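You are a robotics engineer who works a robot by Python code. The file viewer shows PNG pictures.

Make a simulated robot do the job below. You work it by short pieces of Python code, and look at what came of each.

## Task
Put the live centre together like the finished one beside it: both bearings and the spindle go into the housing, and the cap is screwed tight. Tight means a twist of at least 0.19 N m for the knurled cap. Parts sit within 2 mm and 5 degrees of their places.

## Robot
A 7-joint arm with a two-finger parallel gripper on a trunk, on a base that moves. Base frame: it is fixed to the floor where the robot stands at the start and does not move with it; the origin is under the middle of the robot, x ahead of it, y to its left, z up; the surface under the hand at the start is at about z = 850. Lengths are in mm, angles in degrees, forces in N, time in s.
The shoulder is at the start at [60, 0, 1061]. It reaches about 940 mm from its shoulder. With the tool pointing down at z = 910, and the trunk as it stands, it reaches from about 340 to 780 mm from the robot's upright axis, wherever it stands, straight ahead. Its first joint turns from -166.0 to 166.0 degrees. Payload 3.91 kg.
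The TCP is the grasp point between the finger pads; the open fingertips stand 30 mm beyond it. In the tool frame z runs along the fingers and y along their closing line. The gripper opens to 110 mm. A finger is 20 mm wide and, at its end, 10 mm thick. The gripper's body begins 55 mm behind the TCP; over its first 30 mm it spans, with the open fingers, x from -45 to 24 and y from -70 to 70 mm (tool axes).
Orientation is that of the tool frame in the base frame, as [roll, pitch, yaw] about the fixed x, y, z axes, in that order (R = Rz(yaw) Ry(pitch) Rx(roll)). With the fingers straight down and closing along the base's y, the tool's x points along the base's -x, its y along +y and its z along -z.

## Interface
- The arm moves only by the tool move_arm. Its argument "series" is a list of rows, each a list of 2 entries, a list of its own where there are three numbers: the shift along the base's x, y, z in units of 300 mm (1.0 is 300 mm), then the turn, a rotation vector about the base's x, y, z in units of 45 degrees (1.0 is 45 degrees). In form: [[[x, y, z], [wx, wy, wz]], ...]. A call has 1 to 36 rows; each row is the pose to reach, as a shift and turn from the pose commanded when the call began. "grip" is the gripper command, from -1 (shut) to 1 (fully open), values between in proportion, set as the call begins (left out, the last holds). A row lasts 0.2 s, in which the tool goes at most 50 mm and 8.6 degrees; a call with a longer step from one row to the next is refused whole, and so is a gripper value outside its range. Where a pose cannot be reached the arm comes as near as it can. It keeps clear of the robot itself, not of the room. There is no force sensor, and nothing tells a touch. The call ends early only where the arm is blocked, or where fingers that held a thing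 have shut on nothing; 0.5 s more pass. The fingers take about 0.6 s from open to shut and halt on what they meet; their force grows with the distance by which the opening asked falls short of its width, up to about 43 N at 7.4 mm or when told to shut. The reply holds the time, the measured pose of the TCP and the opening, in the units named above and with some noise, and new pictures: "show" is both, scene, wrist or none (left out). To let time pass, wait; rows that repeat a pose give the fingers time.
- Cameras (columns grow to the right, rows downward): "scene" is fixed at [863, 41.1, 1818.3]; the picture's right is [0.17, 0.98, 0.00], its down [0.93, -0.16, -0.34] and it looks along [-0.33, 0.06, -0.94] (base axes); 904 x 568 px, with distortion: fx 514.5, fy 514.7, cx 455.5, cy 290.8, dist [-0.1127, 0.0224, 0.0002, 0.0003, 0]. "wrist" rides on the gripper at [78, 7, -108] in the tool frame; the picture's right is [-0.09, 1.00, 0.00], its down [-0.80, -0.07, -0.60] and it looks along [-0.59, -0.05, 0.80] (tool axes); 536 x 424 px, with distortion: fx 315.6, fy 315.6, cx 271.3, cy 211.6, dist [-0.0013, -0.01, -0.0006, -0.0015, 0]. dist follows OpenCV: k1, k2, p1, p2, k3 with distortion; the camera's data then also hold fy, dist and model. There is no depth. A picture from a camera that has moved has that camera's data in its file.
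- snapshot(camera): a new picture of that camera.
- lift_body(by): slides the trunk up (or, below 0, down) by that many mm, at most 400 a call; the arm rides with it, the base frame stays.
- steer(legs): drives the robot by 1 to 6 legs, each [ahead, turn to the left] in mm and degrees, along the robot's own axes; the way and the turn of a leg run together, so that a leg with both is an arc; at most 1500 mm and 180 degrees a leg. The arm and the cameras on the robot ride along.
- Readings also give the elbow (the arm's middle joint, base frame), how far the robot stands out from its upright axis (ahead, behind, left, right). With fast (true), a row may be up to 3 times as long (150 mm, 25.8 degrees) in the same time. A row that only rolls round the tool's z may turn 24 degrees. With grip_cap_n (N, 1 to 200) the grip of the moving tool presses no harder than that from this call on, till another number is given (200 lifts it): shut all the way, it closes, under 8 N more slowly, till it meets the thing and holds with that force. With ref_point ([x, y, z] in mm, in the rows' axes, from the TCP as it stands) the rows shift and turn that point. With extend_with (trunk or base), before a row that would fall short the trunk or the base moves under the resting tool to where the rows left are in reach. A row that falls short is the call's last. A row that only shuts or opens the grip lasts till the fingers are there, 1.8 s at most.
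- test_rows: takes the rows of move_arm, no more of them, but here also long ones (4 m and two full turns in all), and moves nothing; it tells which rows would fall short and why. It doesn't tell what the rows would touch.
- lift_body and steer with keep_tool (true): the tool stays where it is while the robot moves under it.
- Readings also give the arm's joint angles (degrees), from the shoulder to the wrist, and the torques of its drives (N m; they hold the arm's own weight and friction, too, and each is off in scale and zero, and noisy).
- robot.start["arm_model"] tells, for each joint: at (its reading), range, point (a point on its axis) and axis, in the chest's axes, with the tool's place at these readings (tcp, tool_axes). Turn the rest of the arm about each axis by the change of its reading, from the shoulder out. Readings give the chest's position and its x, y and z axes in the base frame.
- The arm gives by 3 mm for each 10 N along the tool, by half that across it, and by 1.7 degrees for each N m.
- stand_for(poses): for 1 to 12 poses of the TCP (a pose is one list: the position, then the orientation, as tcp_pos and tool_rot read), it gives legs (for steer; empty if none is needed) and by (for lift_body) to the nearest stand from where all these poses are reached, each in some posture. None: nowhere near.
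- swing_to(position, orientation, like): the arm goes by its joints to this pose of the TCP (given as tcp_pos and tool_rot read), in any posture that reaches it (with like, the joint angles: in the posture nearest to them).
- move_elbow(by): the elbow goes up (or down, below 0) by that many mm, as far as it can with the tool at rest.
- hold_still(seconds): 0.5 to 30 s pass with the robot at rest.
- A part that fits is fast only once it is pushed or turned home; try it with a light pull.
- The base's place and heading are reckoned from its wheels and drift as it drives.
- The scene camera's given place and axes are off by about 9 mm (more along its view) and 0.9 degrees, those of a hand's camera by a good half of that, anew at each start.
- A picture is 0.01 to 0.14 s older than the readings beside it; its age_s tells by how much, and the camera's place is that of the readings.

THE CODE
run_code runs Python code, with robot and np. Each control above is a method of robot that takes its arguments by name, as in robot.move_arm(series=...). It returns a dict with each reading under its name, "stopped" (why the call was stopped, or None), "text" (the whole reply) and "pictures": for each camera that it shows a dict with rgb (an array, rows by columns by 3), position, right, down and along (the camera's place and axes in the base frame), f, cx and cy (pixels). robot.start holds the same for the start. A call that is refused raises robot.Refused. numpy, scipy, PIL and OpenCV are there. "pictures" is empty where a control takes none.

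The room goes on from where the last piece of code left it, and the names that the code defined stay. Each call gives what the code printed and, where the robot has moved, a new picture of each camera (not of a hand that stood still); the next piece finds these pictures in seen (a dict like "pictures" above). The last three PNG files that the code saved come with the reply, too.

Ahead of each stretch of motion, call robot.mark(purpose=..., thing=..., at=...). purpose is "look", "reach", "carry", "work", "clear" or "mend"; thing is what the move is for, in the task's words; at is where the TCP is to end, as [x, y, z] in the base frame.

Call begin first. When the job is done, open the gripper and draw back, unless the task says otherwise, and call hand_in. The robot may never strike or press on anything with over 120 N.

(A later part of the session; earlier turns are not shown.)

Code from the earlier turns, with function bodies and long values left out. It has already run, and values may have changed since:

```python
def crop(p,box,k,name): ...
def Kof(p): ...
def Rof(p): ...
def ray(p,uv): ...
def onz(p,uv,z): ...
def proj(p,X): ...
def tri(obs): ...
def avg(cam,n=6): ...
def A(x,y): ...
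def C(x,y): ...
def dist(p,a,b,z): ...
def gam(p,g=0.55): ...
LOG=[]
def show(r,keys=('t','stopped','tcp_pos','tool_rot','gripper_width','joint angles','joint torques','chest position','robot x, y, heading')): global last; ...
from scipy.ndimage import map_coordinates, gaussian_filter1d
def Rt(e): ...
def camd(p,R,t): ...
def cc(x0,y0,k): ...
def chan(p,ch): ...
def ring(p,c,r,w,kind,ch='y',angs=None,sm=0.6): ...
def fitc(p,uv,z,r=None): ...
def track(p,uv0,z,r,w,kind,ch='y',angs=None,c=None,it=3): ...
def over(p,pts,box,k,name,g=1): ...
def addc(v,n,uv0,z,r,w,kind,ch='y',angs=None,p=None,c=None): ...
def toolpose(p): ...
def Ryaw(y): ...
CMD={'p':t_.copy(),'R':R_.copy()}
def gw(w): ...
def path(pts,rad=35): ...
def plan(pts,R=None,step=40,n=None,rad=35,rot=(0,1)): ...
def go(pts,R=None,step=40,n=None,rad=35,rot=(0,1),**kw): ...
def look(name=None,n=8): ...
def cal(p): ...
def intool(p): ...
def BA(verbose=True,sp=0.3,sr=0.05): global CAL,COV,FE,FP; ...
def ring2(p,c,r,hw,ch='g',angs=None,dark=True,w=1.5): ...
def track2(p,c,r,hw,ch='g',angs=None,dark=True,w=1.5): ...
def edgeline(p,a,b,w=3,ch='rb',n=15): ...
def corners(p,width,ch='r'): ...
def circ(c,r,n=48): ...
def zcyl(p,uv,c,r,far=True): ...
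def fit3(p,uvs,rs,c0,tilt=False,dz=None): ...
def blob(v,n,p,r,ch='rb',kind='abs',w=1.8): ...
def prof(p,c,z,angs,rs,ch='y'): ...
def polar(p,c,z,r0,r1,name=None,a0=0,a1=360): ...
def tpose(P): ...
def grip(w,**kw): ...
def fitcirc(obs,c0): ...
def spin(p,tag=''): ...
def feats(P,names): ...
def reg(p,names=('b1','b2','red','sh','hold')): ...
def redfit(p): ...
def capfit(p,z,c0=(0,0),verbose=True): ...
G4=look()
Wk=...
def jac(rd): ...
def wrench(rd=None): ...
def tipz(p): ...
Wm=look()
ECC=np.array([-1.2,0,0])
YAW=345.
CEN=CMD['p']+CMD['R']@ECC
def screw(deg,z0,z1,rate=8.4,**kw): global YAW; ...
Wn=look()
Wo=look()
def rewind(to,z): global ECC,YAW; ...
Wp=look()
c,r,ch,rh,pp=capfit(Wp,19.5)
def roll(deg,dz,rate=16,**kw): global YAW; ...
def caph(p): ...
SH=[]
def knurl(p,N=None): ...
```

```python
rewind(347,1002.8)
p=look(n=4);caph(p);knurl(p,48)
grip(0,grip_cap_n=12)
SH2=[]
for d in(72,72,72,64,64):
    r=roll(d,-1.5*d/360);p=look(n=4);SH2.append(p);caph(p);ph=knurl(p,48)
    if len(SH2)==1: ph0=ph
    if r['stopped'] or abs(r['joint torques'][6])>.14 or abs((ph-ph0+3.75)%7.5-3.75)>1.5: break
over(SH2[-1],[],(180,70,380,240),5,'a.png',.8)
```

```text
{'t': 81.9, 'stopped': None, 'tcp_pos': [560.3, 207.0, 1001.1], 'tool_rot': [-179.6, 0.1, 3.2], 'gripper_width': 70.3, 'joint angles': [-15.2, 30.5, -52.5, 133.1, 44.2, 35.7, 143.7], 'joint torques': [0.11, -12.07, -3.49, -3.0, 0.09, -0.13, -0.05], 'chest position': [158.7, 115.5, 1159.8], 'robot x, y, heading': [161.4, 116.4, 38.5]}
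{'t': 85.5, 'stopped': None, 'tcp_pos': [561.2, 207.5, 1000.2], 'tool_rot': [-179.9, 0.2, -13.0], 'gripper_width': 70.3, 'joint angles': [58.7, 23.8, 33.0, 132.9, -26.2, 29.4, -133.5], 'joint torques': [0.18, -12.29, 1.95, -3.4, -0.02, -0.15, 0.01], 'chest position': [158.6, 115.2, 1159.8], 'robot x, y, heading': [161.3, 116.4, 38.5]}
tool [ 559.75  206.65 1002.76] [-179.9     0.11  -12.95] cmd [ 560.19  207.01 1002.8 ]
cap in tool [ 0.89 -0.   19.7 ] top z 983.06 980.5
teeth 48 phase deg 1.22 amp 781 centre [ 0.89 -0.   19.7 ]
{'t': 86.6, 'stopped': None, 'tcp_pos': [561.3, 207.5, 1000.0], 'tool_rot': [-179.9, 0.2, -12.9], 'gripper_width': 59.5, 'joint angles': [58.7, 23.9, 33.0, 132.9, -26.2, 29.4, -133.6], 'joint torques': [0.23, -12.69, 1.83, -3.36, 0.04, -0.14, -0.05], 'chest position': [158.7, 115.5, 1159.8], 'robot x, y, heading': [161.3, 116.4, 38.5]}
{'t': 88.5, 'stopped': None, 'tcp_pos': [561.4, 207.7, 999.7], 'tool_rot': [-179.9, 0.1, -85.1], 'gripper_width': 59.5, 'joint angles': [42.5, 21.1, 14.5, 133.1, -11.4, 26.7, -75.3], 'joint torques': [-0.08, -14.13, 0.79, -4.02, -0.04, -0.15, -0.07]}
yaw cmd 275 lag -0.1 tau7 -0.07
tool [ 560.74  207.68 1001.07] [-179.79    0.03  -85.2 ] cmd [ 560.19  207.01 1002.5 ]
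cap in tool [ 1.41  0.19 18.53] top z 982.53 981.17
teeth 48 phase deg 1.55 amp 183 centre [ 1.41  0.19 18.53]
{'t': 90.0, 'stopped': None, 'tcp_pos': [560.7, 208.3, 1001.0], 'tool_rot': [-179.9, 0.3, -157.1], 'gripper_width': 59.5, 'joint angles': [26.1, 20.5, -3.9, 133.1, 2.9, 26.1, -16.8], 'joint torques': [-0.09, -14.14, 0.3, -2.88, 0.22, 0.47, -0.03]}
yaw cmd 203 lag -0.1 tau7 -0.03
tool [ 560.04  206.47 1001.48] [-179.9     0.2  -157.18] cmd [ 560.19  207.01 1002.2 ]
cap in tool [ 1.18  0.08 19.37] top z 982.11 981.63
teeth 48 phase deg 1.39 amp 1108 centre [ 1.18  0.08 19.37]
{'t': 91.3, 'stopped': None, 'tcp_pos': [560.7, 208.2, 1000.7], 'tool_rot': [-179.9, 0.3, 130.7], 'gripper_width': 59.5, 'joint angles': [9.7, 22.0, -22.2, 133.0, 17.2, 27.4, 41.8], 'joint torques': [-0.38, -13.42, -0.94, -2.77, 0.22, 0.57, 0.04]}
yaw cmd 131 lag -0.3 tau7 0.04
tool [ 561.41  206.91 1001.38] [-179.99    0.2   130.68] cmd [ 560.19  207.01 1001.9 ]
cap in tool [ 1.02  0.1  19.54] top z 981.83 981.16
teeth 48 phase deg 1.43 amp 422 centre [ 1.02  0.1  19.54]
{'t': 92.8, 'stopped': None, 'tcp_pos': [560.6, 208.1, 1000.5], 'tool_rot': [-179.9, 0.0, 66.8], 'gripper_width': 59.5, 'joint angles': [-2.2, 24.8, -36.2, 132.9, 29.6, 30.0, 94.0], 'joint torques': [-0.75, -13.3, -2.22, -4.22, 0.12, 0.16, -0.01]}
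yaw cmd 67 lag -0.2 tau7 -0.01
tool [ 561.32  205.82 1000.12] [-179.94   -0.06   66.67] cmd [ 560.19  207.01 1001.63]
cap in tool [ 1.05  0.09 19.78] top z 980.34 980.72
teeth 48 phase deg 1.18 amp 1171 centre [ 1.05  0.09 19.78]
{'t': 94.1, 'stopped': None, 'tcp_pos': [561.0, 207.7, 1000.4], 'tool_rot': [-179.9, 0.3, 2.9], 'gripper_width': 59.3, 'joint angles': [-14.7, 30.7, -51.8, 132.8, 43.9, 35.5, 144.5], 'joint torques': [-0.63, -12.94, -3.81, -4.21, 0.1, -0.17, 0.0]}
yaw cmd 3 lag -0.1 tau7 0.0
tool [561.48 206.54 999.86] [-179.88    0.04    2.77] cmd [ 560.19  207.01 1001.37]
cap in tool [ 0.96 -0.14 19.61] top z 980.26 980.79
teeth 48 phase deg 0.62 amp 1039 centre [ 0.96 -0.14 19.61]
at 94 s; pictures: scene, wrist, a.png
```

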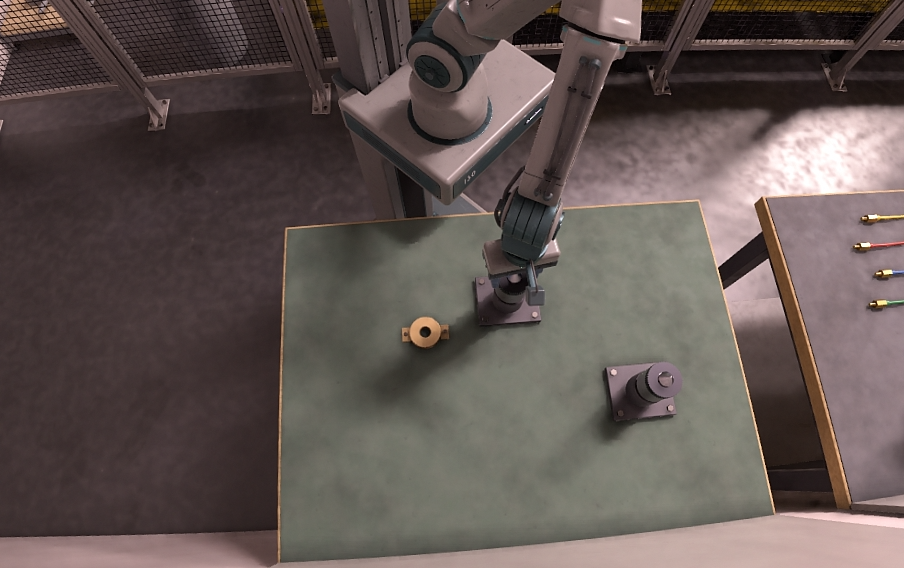

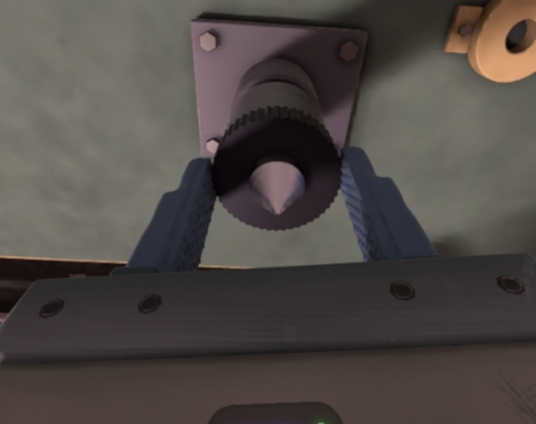

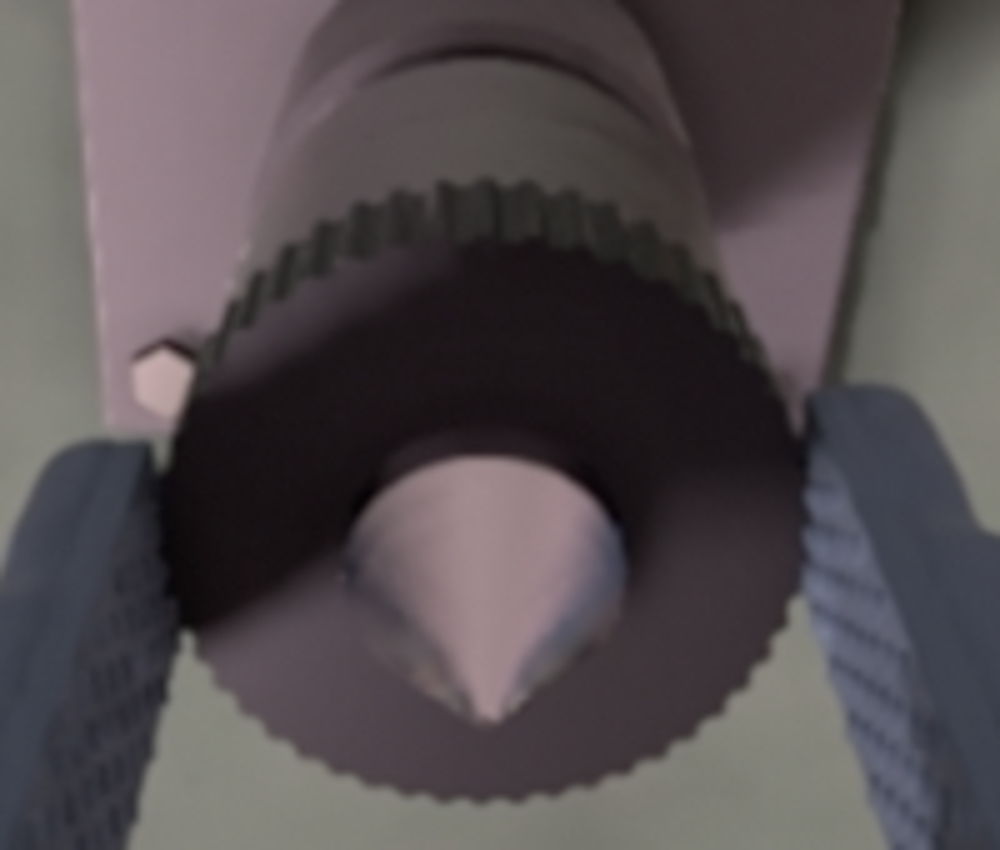

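```python
rewind(235,1002.0)
p=look(n=4);caph(p);knurl(p,48)
grip(0,grip_cap_n=12);p=look(n=4);ph0=knurl(p,48)
SH3=[]
for d in(40,32,32,32,32,32,32):
    r=roll(d,-1.5*d/360,rate=12);p=look(n=4);SH3.append(p);caph(p);ph=knurl(p,48)
    if r['stopped'] or abs(r['joint torques'][6])>.14 or abs((ph-ph0+3.75)%7.5-3.75)>1.5: break
over(SH3[-1],[],(180,70,380,240),5,'a.png',.8)
```

```text
{'t': 95.4, 'stopped': None, 'tcp_pos': [559.7, 207.7, 1000.7], 'tool_rot': [-179.9, 0.3, 2.8], 'gripper_width': 70.3, 'joint angles': [-14.8, 30.6, -51.8, 133.0, 44.0, 35.4, 144.5], 'joint torques': [0.31, -12.17, -3.56, -3.05, 0.1, -0.13, -0.05], 'chest position': [158.7, 115.5, 1159.8], 'robot x, y, heading': [161.3, 116.4, 38.5]}
{'t': 98.2, 'stopped': None, 'tcp_pos': [559.1, 206.8, 1001.2], 'tool_rot': [-180.0, 0.2, -124.6], 'gripper_width': 70.3, 'joint angles': [34.7, 20.6, 5.6, 133.3, -4.2, 26.1, -42.7], 'joint torques': [-0.57, -12.74, -0.21, -3.71, 0.01, 0.04, 0.04], 'chest position': [158.7, 115.5, 1159.8], 'robot x, y, heading': [161.3, 116.4, 38.5]}
tool [ 558.98  207.61 1000.97] [-179.98    0.05 -124.71] cmd [ 560.19  207.01 1002.  ]
cap in tool [ 0.1  -0.99 19.85] top z 981.12 981.35
teeth 48 phase deg 0.82 amp 928 centre [ 0.1  -0.99 19.85]
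{'t': 99.4, 'stopped': None, 'tcp_pos': [561.0, 206.8, 1000.4], 'tool_rot': [-179.9, 0.3, -125.0], 'gripper_width': 59.0, 'joint angles': [34.6, 20.6, 5.5, 133.2, -4.1, 26.1, -42.4], 'joint torques': [0.0, -13.1, 0.63, -2.34, 0.2, 0.47, -0.02], 'chest position': [158.9, 115.4, 1159.8], 'robot x, y, heading': [161.4, 116.4, 38.5]}
tool [560.9  206.8  999.53] [-179.89    0.09 -125.12] cmd [ 560.19  207.01 1002.  ]
teeth 48 phase deg 0.35 amp 917 centre [ 0.38  0.01 19.69]
{'t': 100.6, 'stopped': None, 'tcp_pos': [560.8, 207.1, 1000.3], 'tool_rot': [179.9, 0.3, -164.6], 'gripper_width': 59.5, 'joint angles': [25.5, 20.6, -4.7, 133.3, 3.8, 26.0, -10.4], 'joint torques': [-0.44, -13.05, -0.49, -1.92, 0.38, 0.5, 0.2]}
yaw cmd 195 lag 0.4 tau7 0.2
tool [559.58 206.42 999.53] [-179.94    0.09 -164.51] cmd [ 560.19  207.01 1001.83]
cap in tool [ 0.28 -0.01 19.96] top z 979.57 980.34
teeth 48 phase deg 0.34 amp 1079 centre [ 0.28 -0.01 19.96]
at 101 s; pictures: scene, wrist, a.png
```

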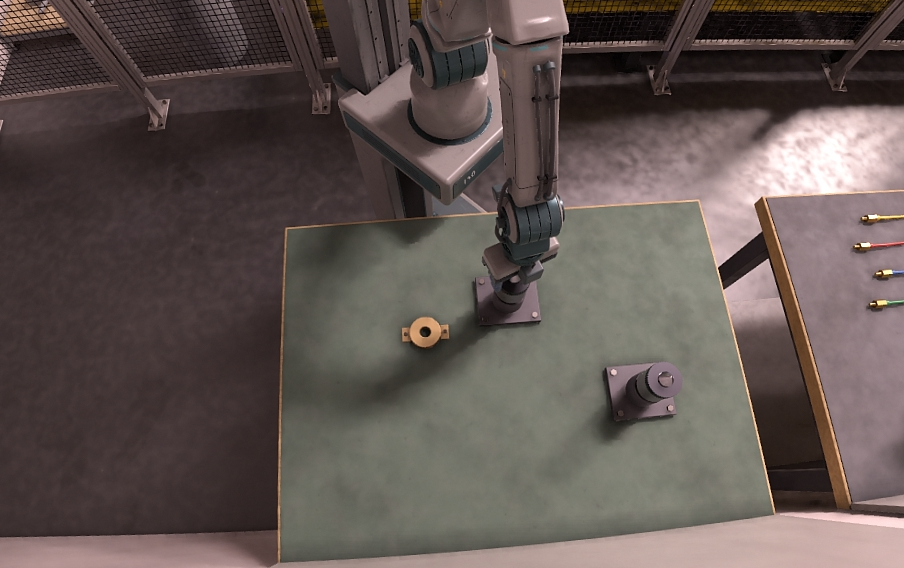

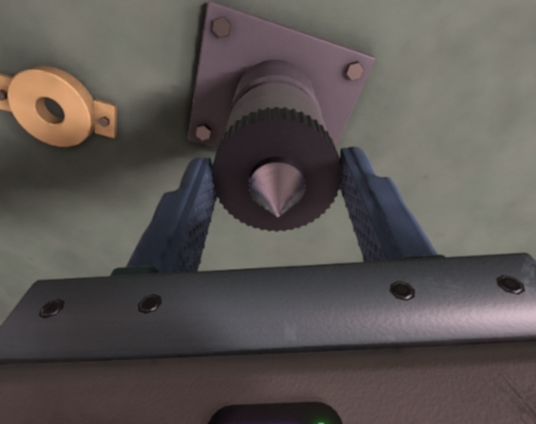

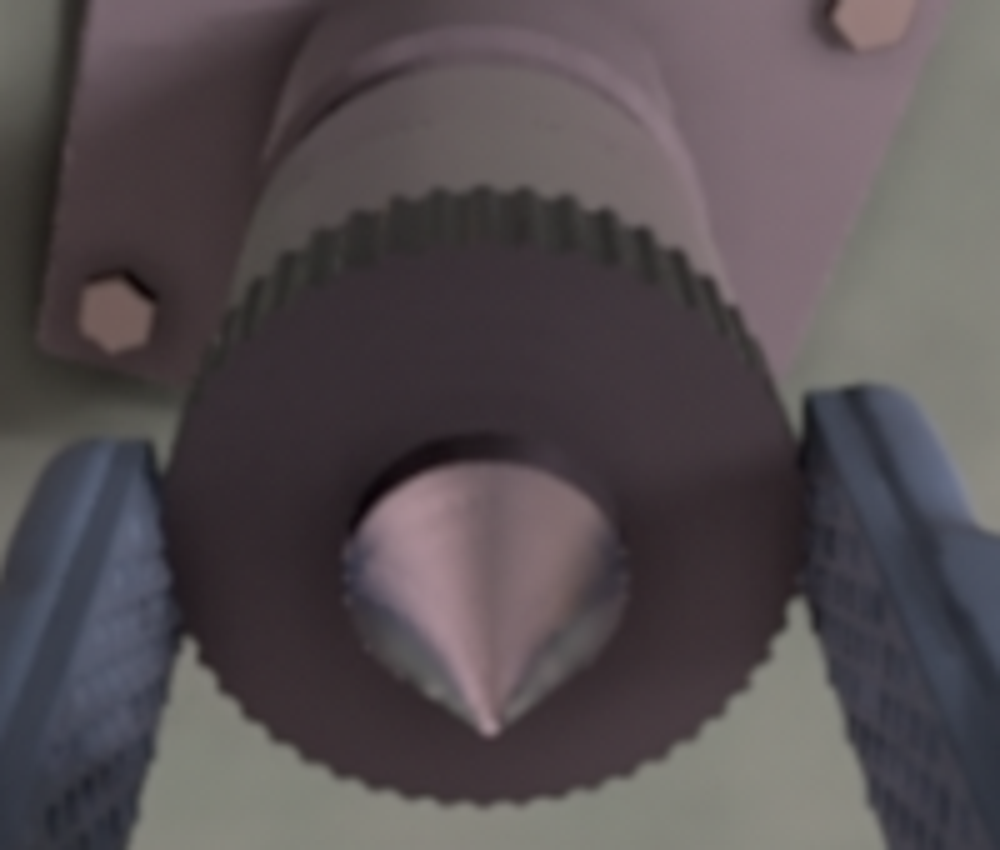

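```python
r=roll(8,0);p=look(n=4);caph(p);ph=knurl(p,48)
```

```text
{'t': 101.1, 'stopped': None, 'tcp_pos': [559.7, 207.3, 1001.0], 'tool_rot': [-180.0, 0.1, -172.6], 'gripper_width': 59.5, 'joint angles': [23.6, 20.6, -6.7, 133.3, 5.5, 26.0, -3.8], 'joint torques': [-0.3, -12.75, -0.6, -2.13, 0.38, 0.43, 0.33]}
yaw cmd 187 lag 0.4 tau7 0.33
tool [560.98 206.35 999.65] [ 179.98    0.19 -172.69] cmd [ 560.19  207.01 1001.83]
cap in tool [ 0.04  0.13 19.91] top z 979.74 981.09
teeth 48 phase deg -0.22 amp 1078 centre [ 0.04  0.13 19.91]
at 101 s; pictures: scene, wrist
```

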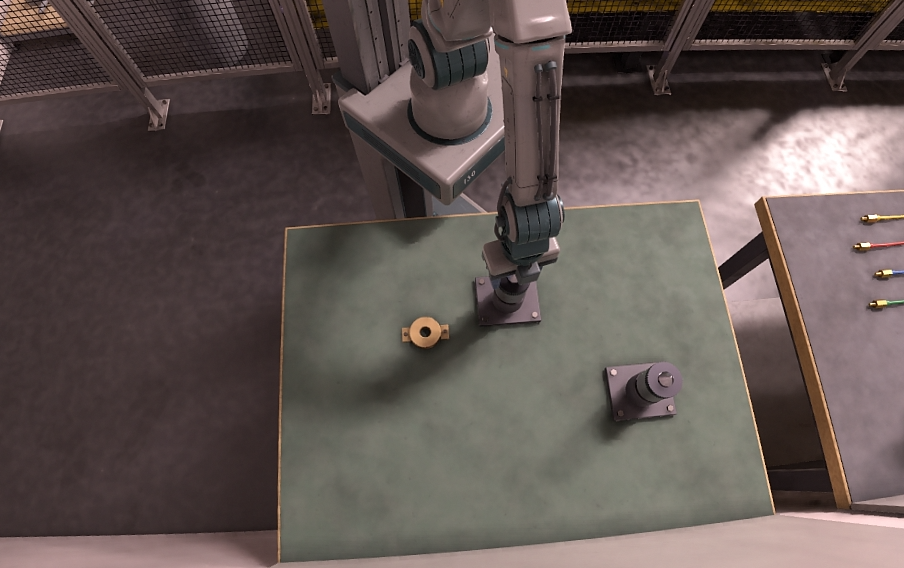

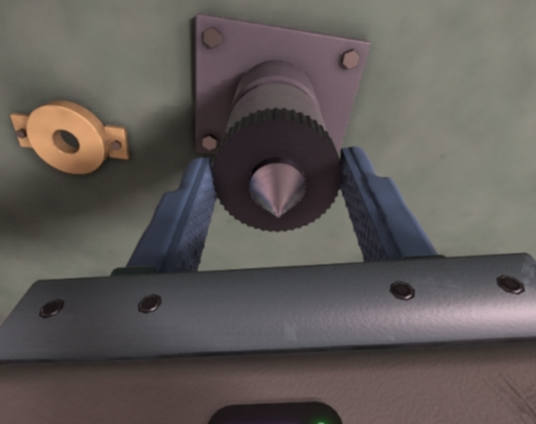

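```python
r=roll(4,0,grip_cap_n=16);p=look(n=4);caph(p);ph=knurl(p,48)
free=[l['joint torques'][6] for l in LOG[:-3]];print('free-running tau7',np.mean(free),np.std(free))
```

```text
{'t': 101.9, 'stopped': None, 'tcp_pos': [559.9, 207.4, 1001.0], 'tool_rot': [179.9, -0.3, -176.5], 'gripper_width': 59.4, 'joint angles': [22.8, 20.9, -7.7, 132.9, 6.3, 26.7, -0.7], 'joint torques': [-0.05, -12.64, -0.73, -3.47, 0.48, 0.08, 0.3]}
yaw cmd 183 lag 0.5 tau7 0.3
tool [ 560.18  207.53 1001.07] [ 179.81   -0.3  -176.55] cmd [ 560.19  207.01 1001.83]
cap in tool [-0.15  0.01 19.89] top z 981.18 981.11
teeth 48 phase deg -0.56 amp 1068 centre [-0.15  0.01 19.89]
free-running tau7 -0.0163265306122449 0.034445690915660646
at 102 s; pictures: scene, wrist
```

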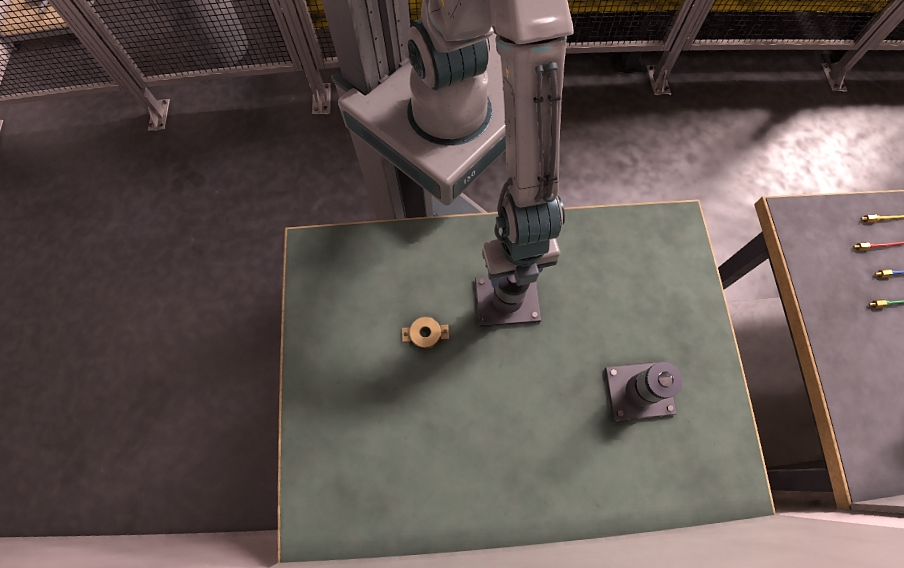

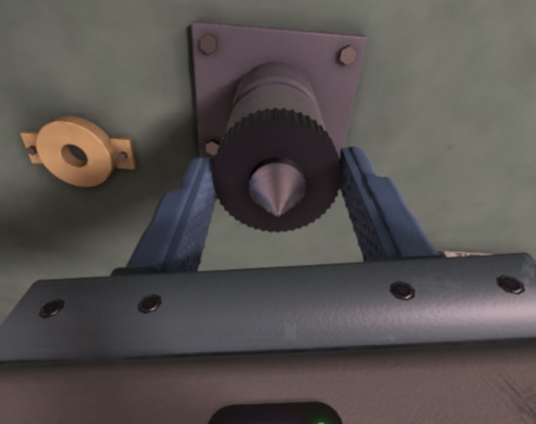

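```python
robot.mark(purpose="clear",thing="finished live centre",at=[530,207,1150])
grip(110,grip_cap_n=200)
p=look(n=4);c=caph(p);knurl(p,48);Pz=reg(p,('b1','b2','hold'));R_,t_=tpose(Pz);print('cap world',t_+R_@c)
cc_,r_,ch,rh,pp=capfit(p,19.9,verbose=False);print('tilt',fit3(intool(p),pp[:1],[29.42],cc_,True))
go([CMD['p']+[0,0,70],[530,207,1150]],Ryaw(205),step=36,rad=30,rot=(.35,1))
Wz=look();Sz=avg('scene',6)
crop(Sz,(385,235,705,435),4,'a.png');crop(gam(Wz,.75),(150,20,500,280),4,'b.png')
```

```text
{'t': 102.7, 'stopped': None, 'tcp_pos': [559.9, 207.5, 1000.9], 'tool_rot': [179.9, -0.2, -177.1], 'gripper_width': 109.9, 'joint angles': [22.7, 20.9, -7.8, 132.9, 6.4, 26.7, -0.3], 'joint torques': [-0.05, -13.16, -0.68, -3.53, 0.04, -0.01, 0.02], 'chest position': [158.7, 115.5, 1159.8], 'robot x, y, heading': [161.3, 116.4, 38.5]}
tool [560.33 207.21 999.95] [ 179.8    -0.32 -177.16] cmd [ 560.19  207.01 1001.83]
cap in tool [-0.09 -0.01 19.74] top z 980.21 981.16
teeth 48 phase deg -1.15 amp 1012 centre [-0.09 -0.01 19.74]
reg [ 0.13 -0.85 -0.27 -0.01 -0.01 -0.02] tool [560.46 206.31 999.69] minus cmd [ 0.27 -0.7  -2.15]
cap world [560.45 206.37 979.95]
tilt (array([-0.24, -0.01, 20.06]), array([-0.38, -0.05]), np.float64(0.21146626627864507))
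{'t': 104.5, 'stopped': None, 'tcp_pos': [530.2, 208.9, 1148.5], 'tool_rot': [-179.8, -0.2, -154.8], 'gripper_width': 109.9, 'joint angles': [21.0, -1.0, -7.5, 129.3, -0.4, 51.8, -15.1], 'joint torques': [-0.02, -7.98, -0.34, -6.04, 0.06, 0.06, -0.04], 'chest position': [158.7, 115.6, 1159.8], 'robot x, y, heading': [161.3, 116.4, 38.5]}
tool [ 530.5   207.38 1148.2 ] [-179.81   -0.31 -154.8 ] cmd [ 530.  207. 1150.]
at 105 s; pictures: scene, wrist, a.png, b.png
```

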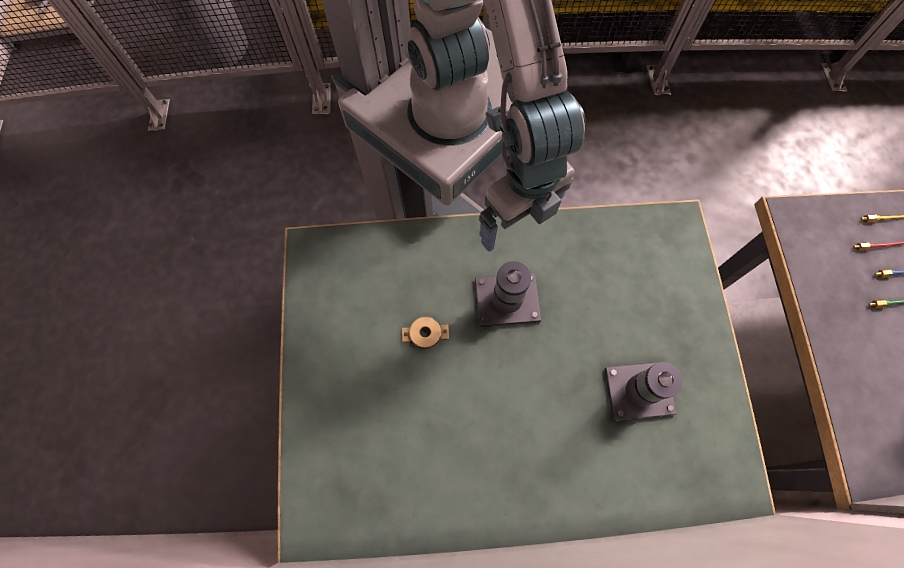

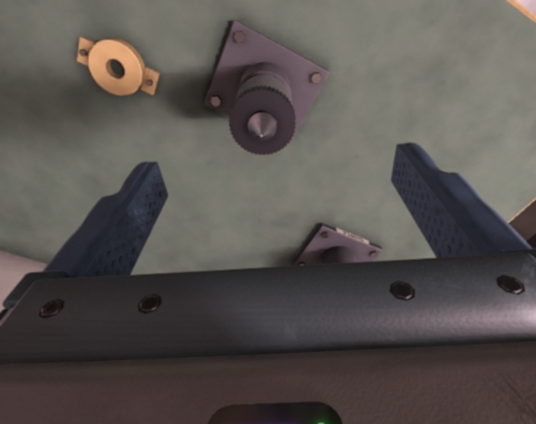

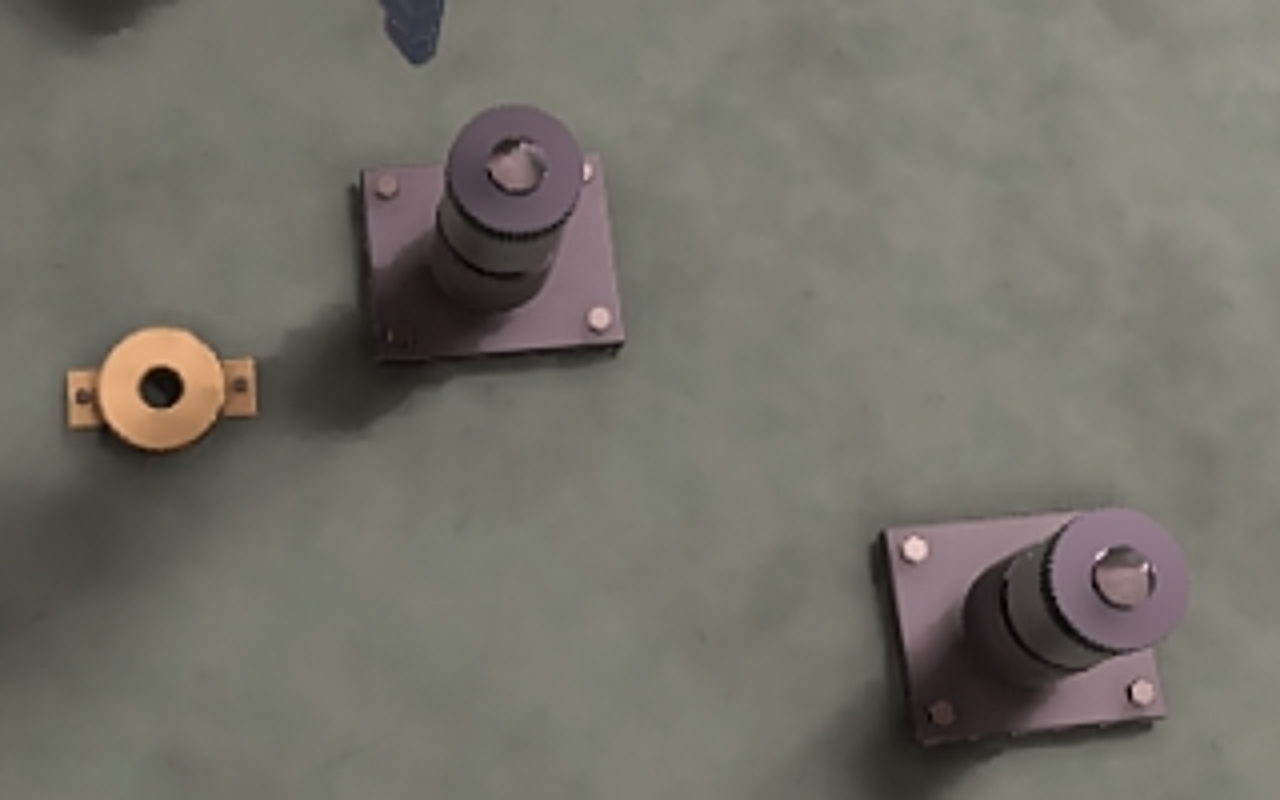

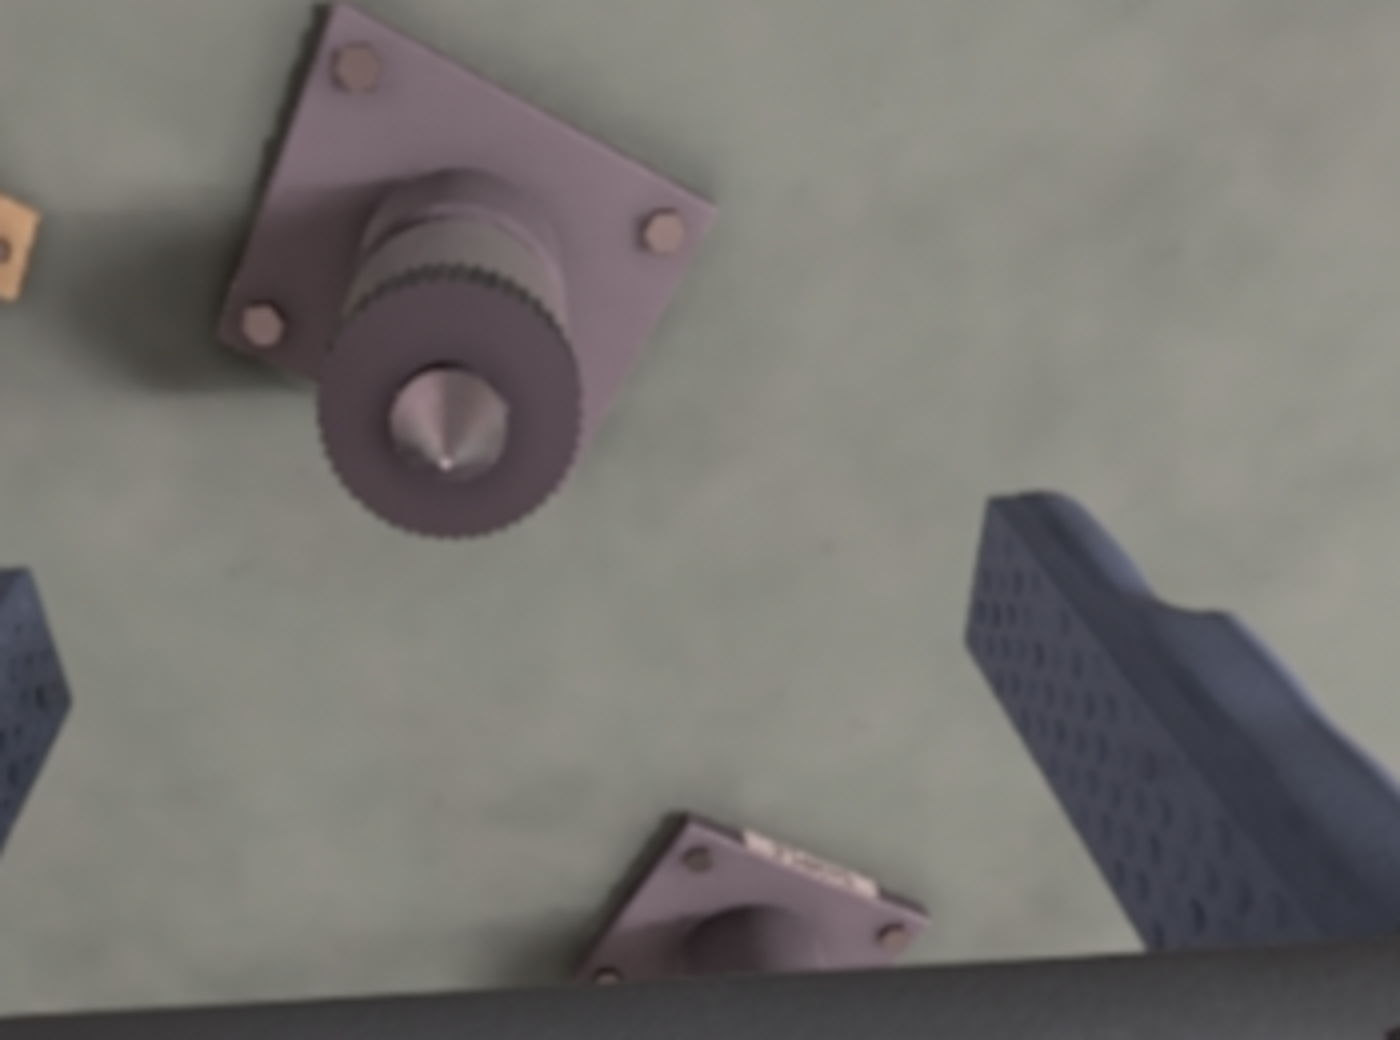

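Request:
hand_in()

```text
Handed in.
```

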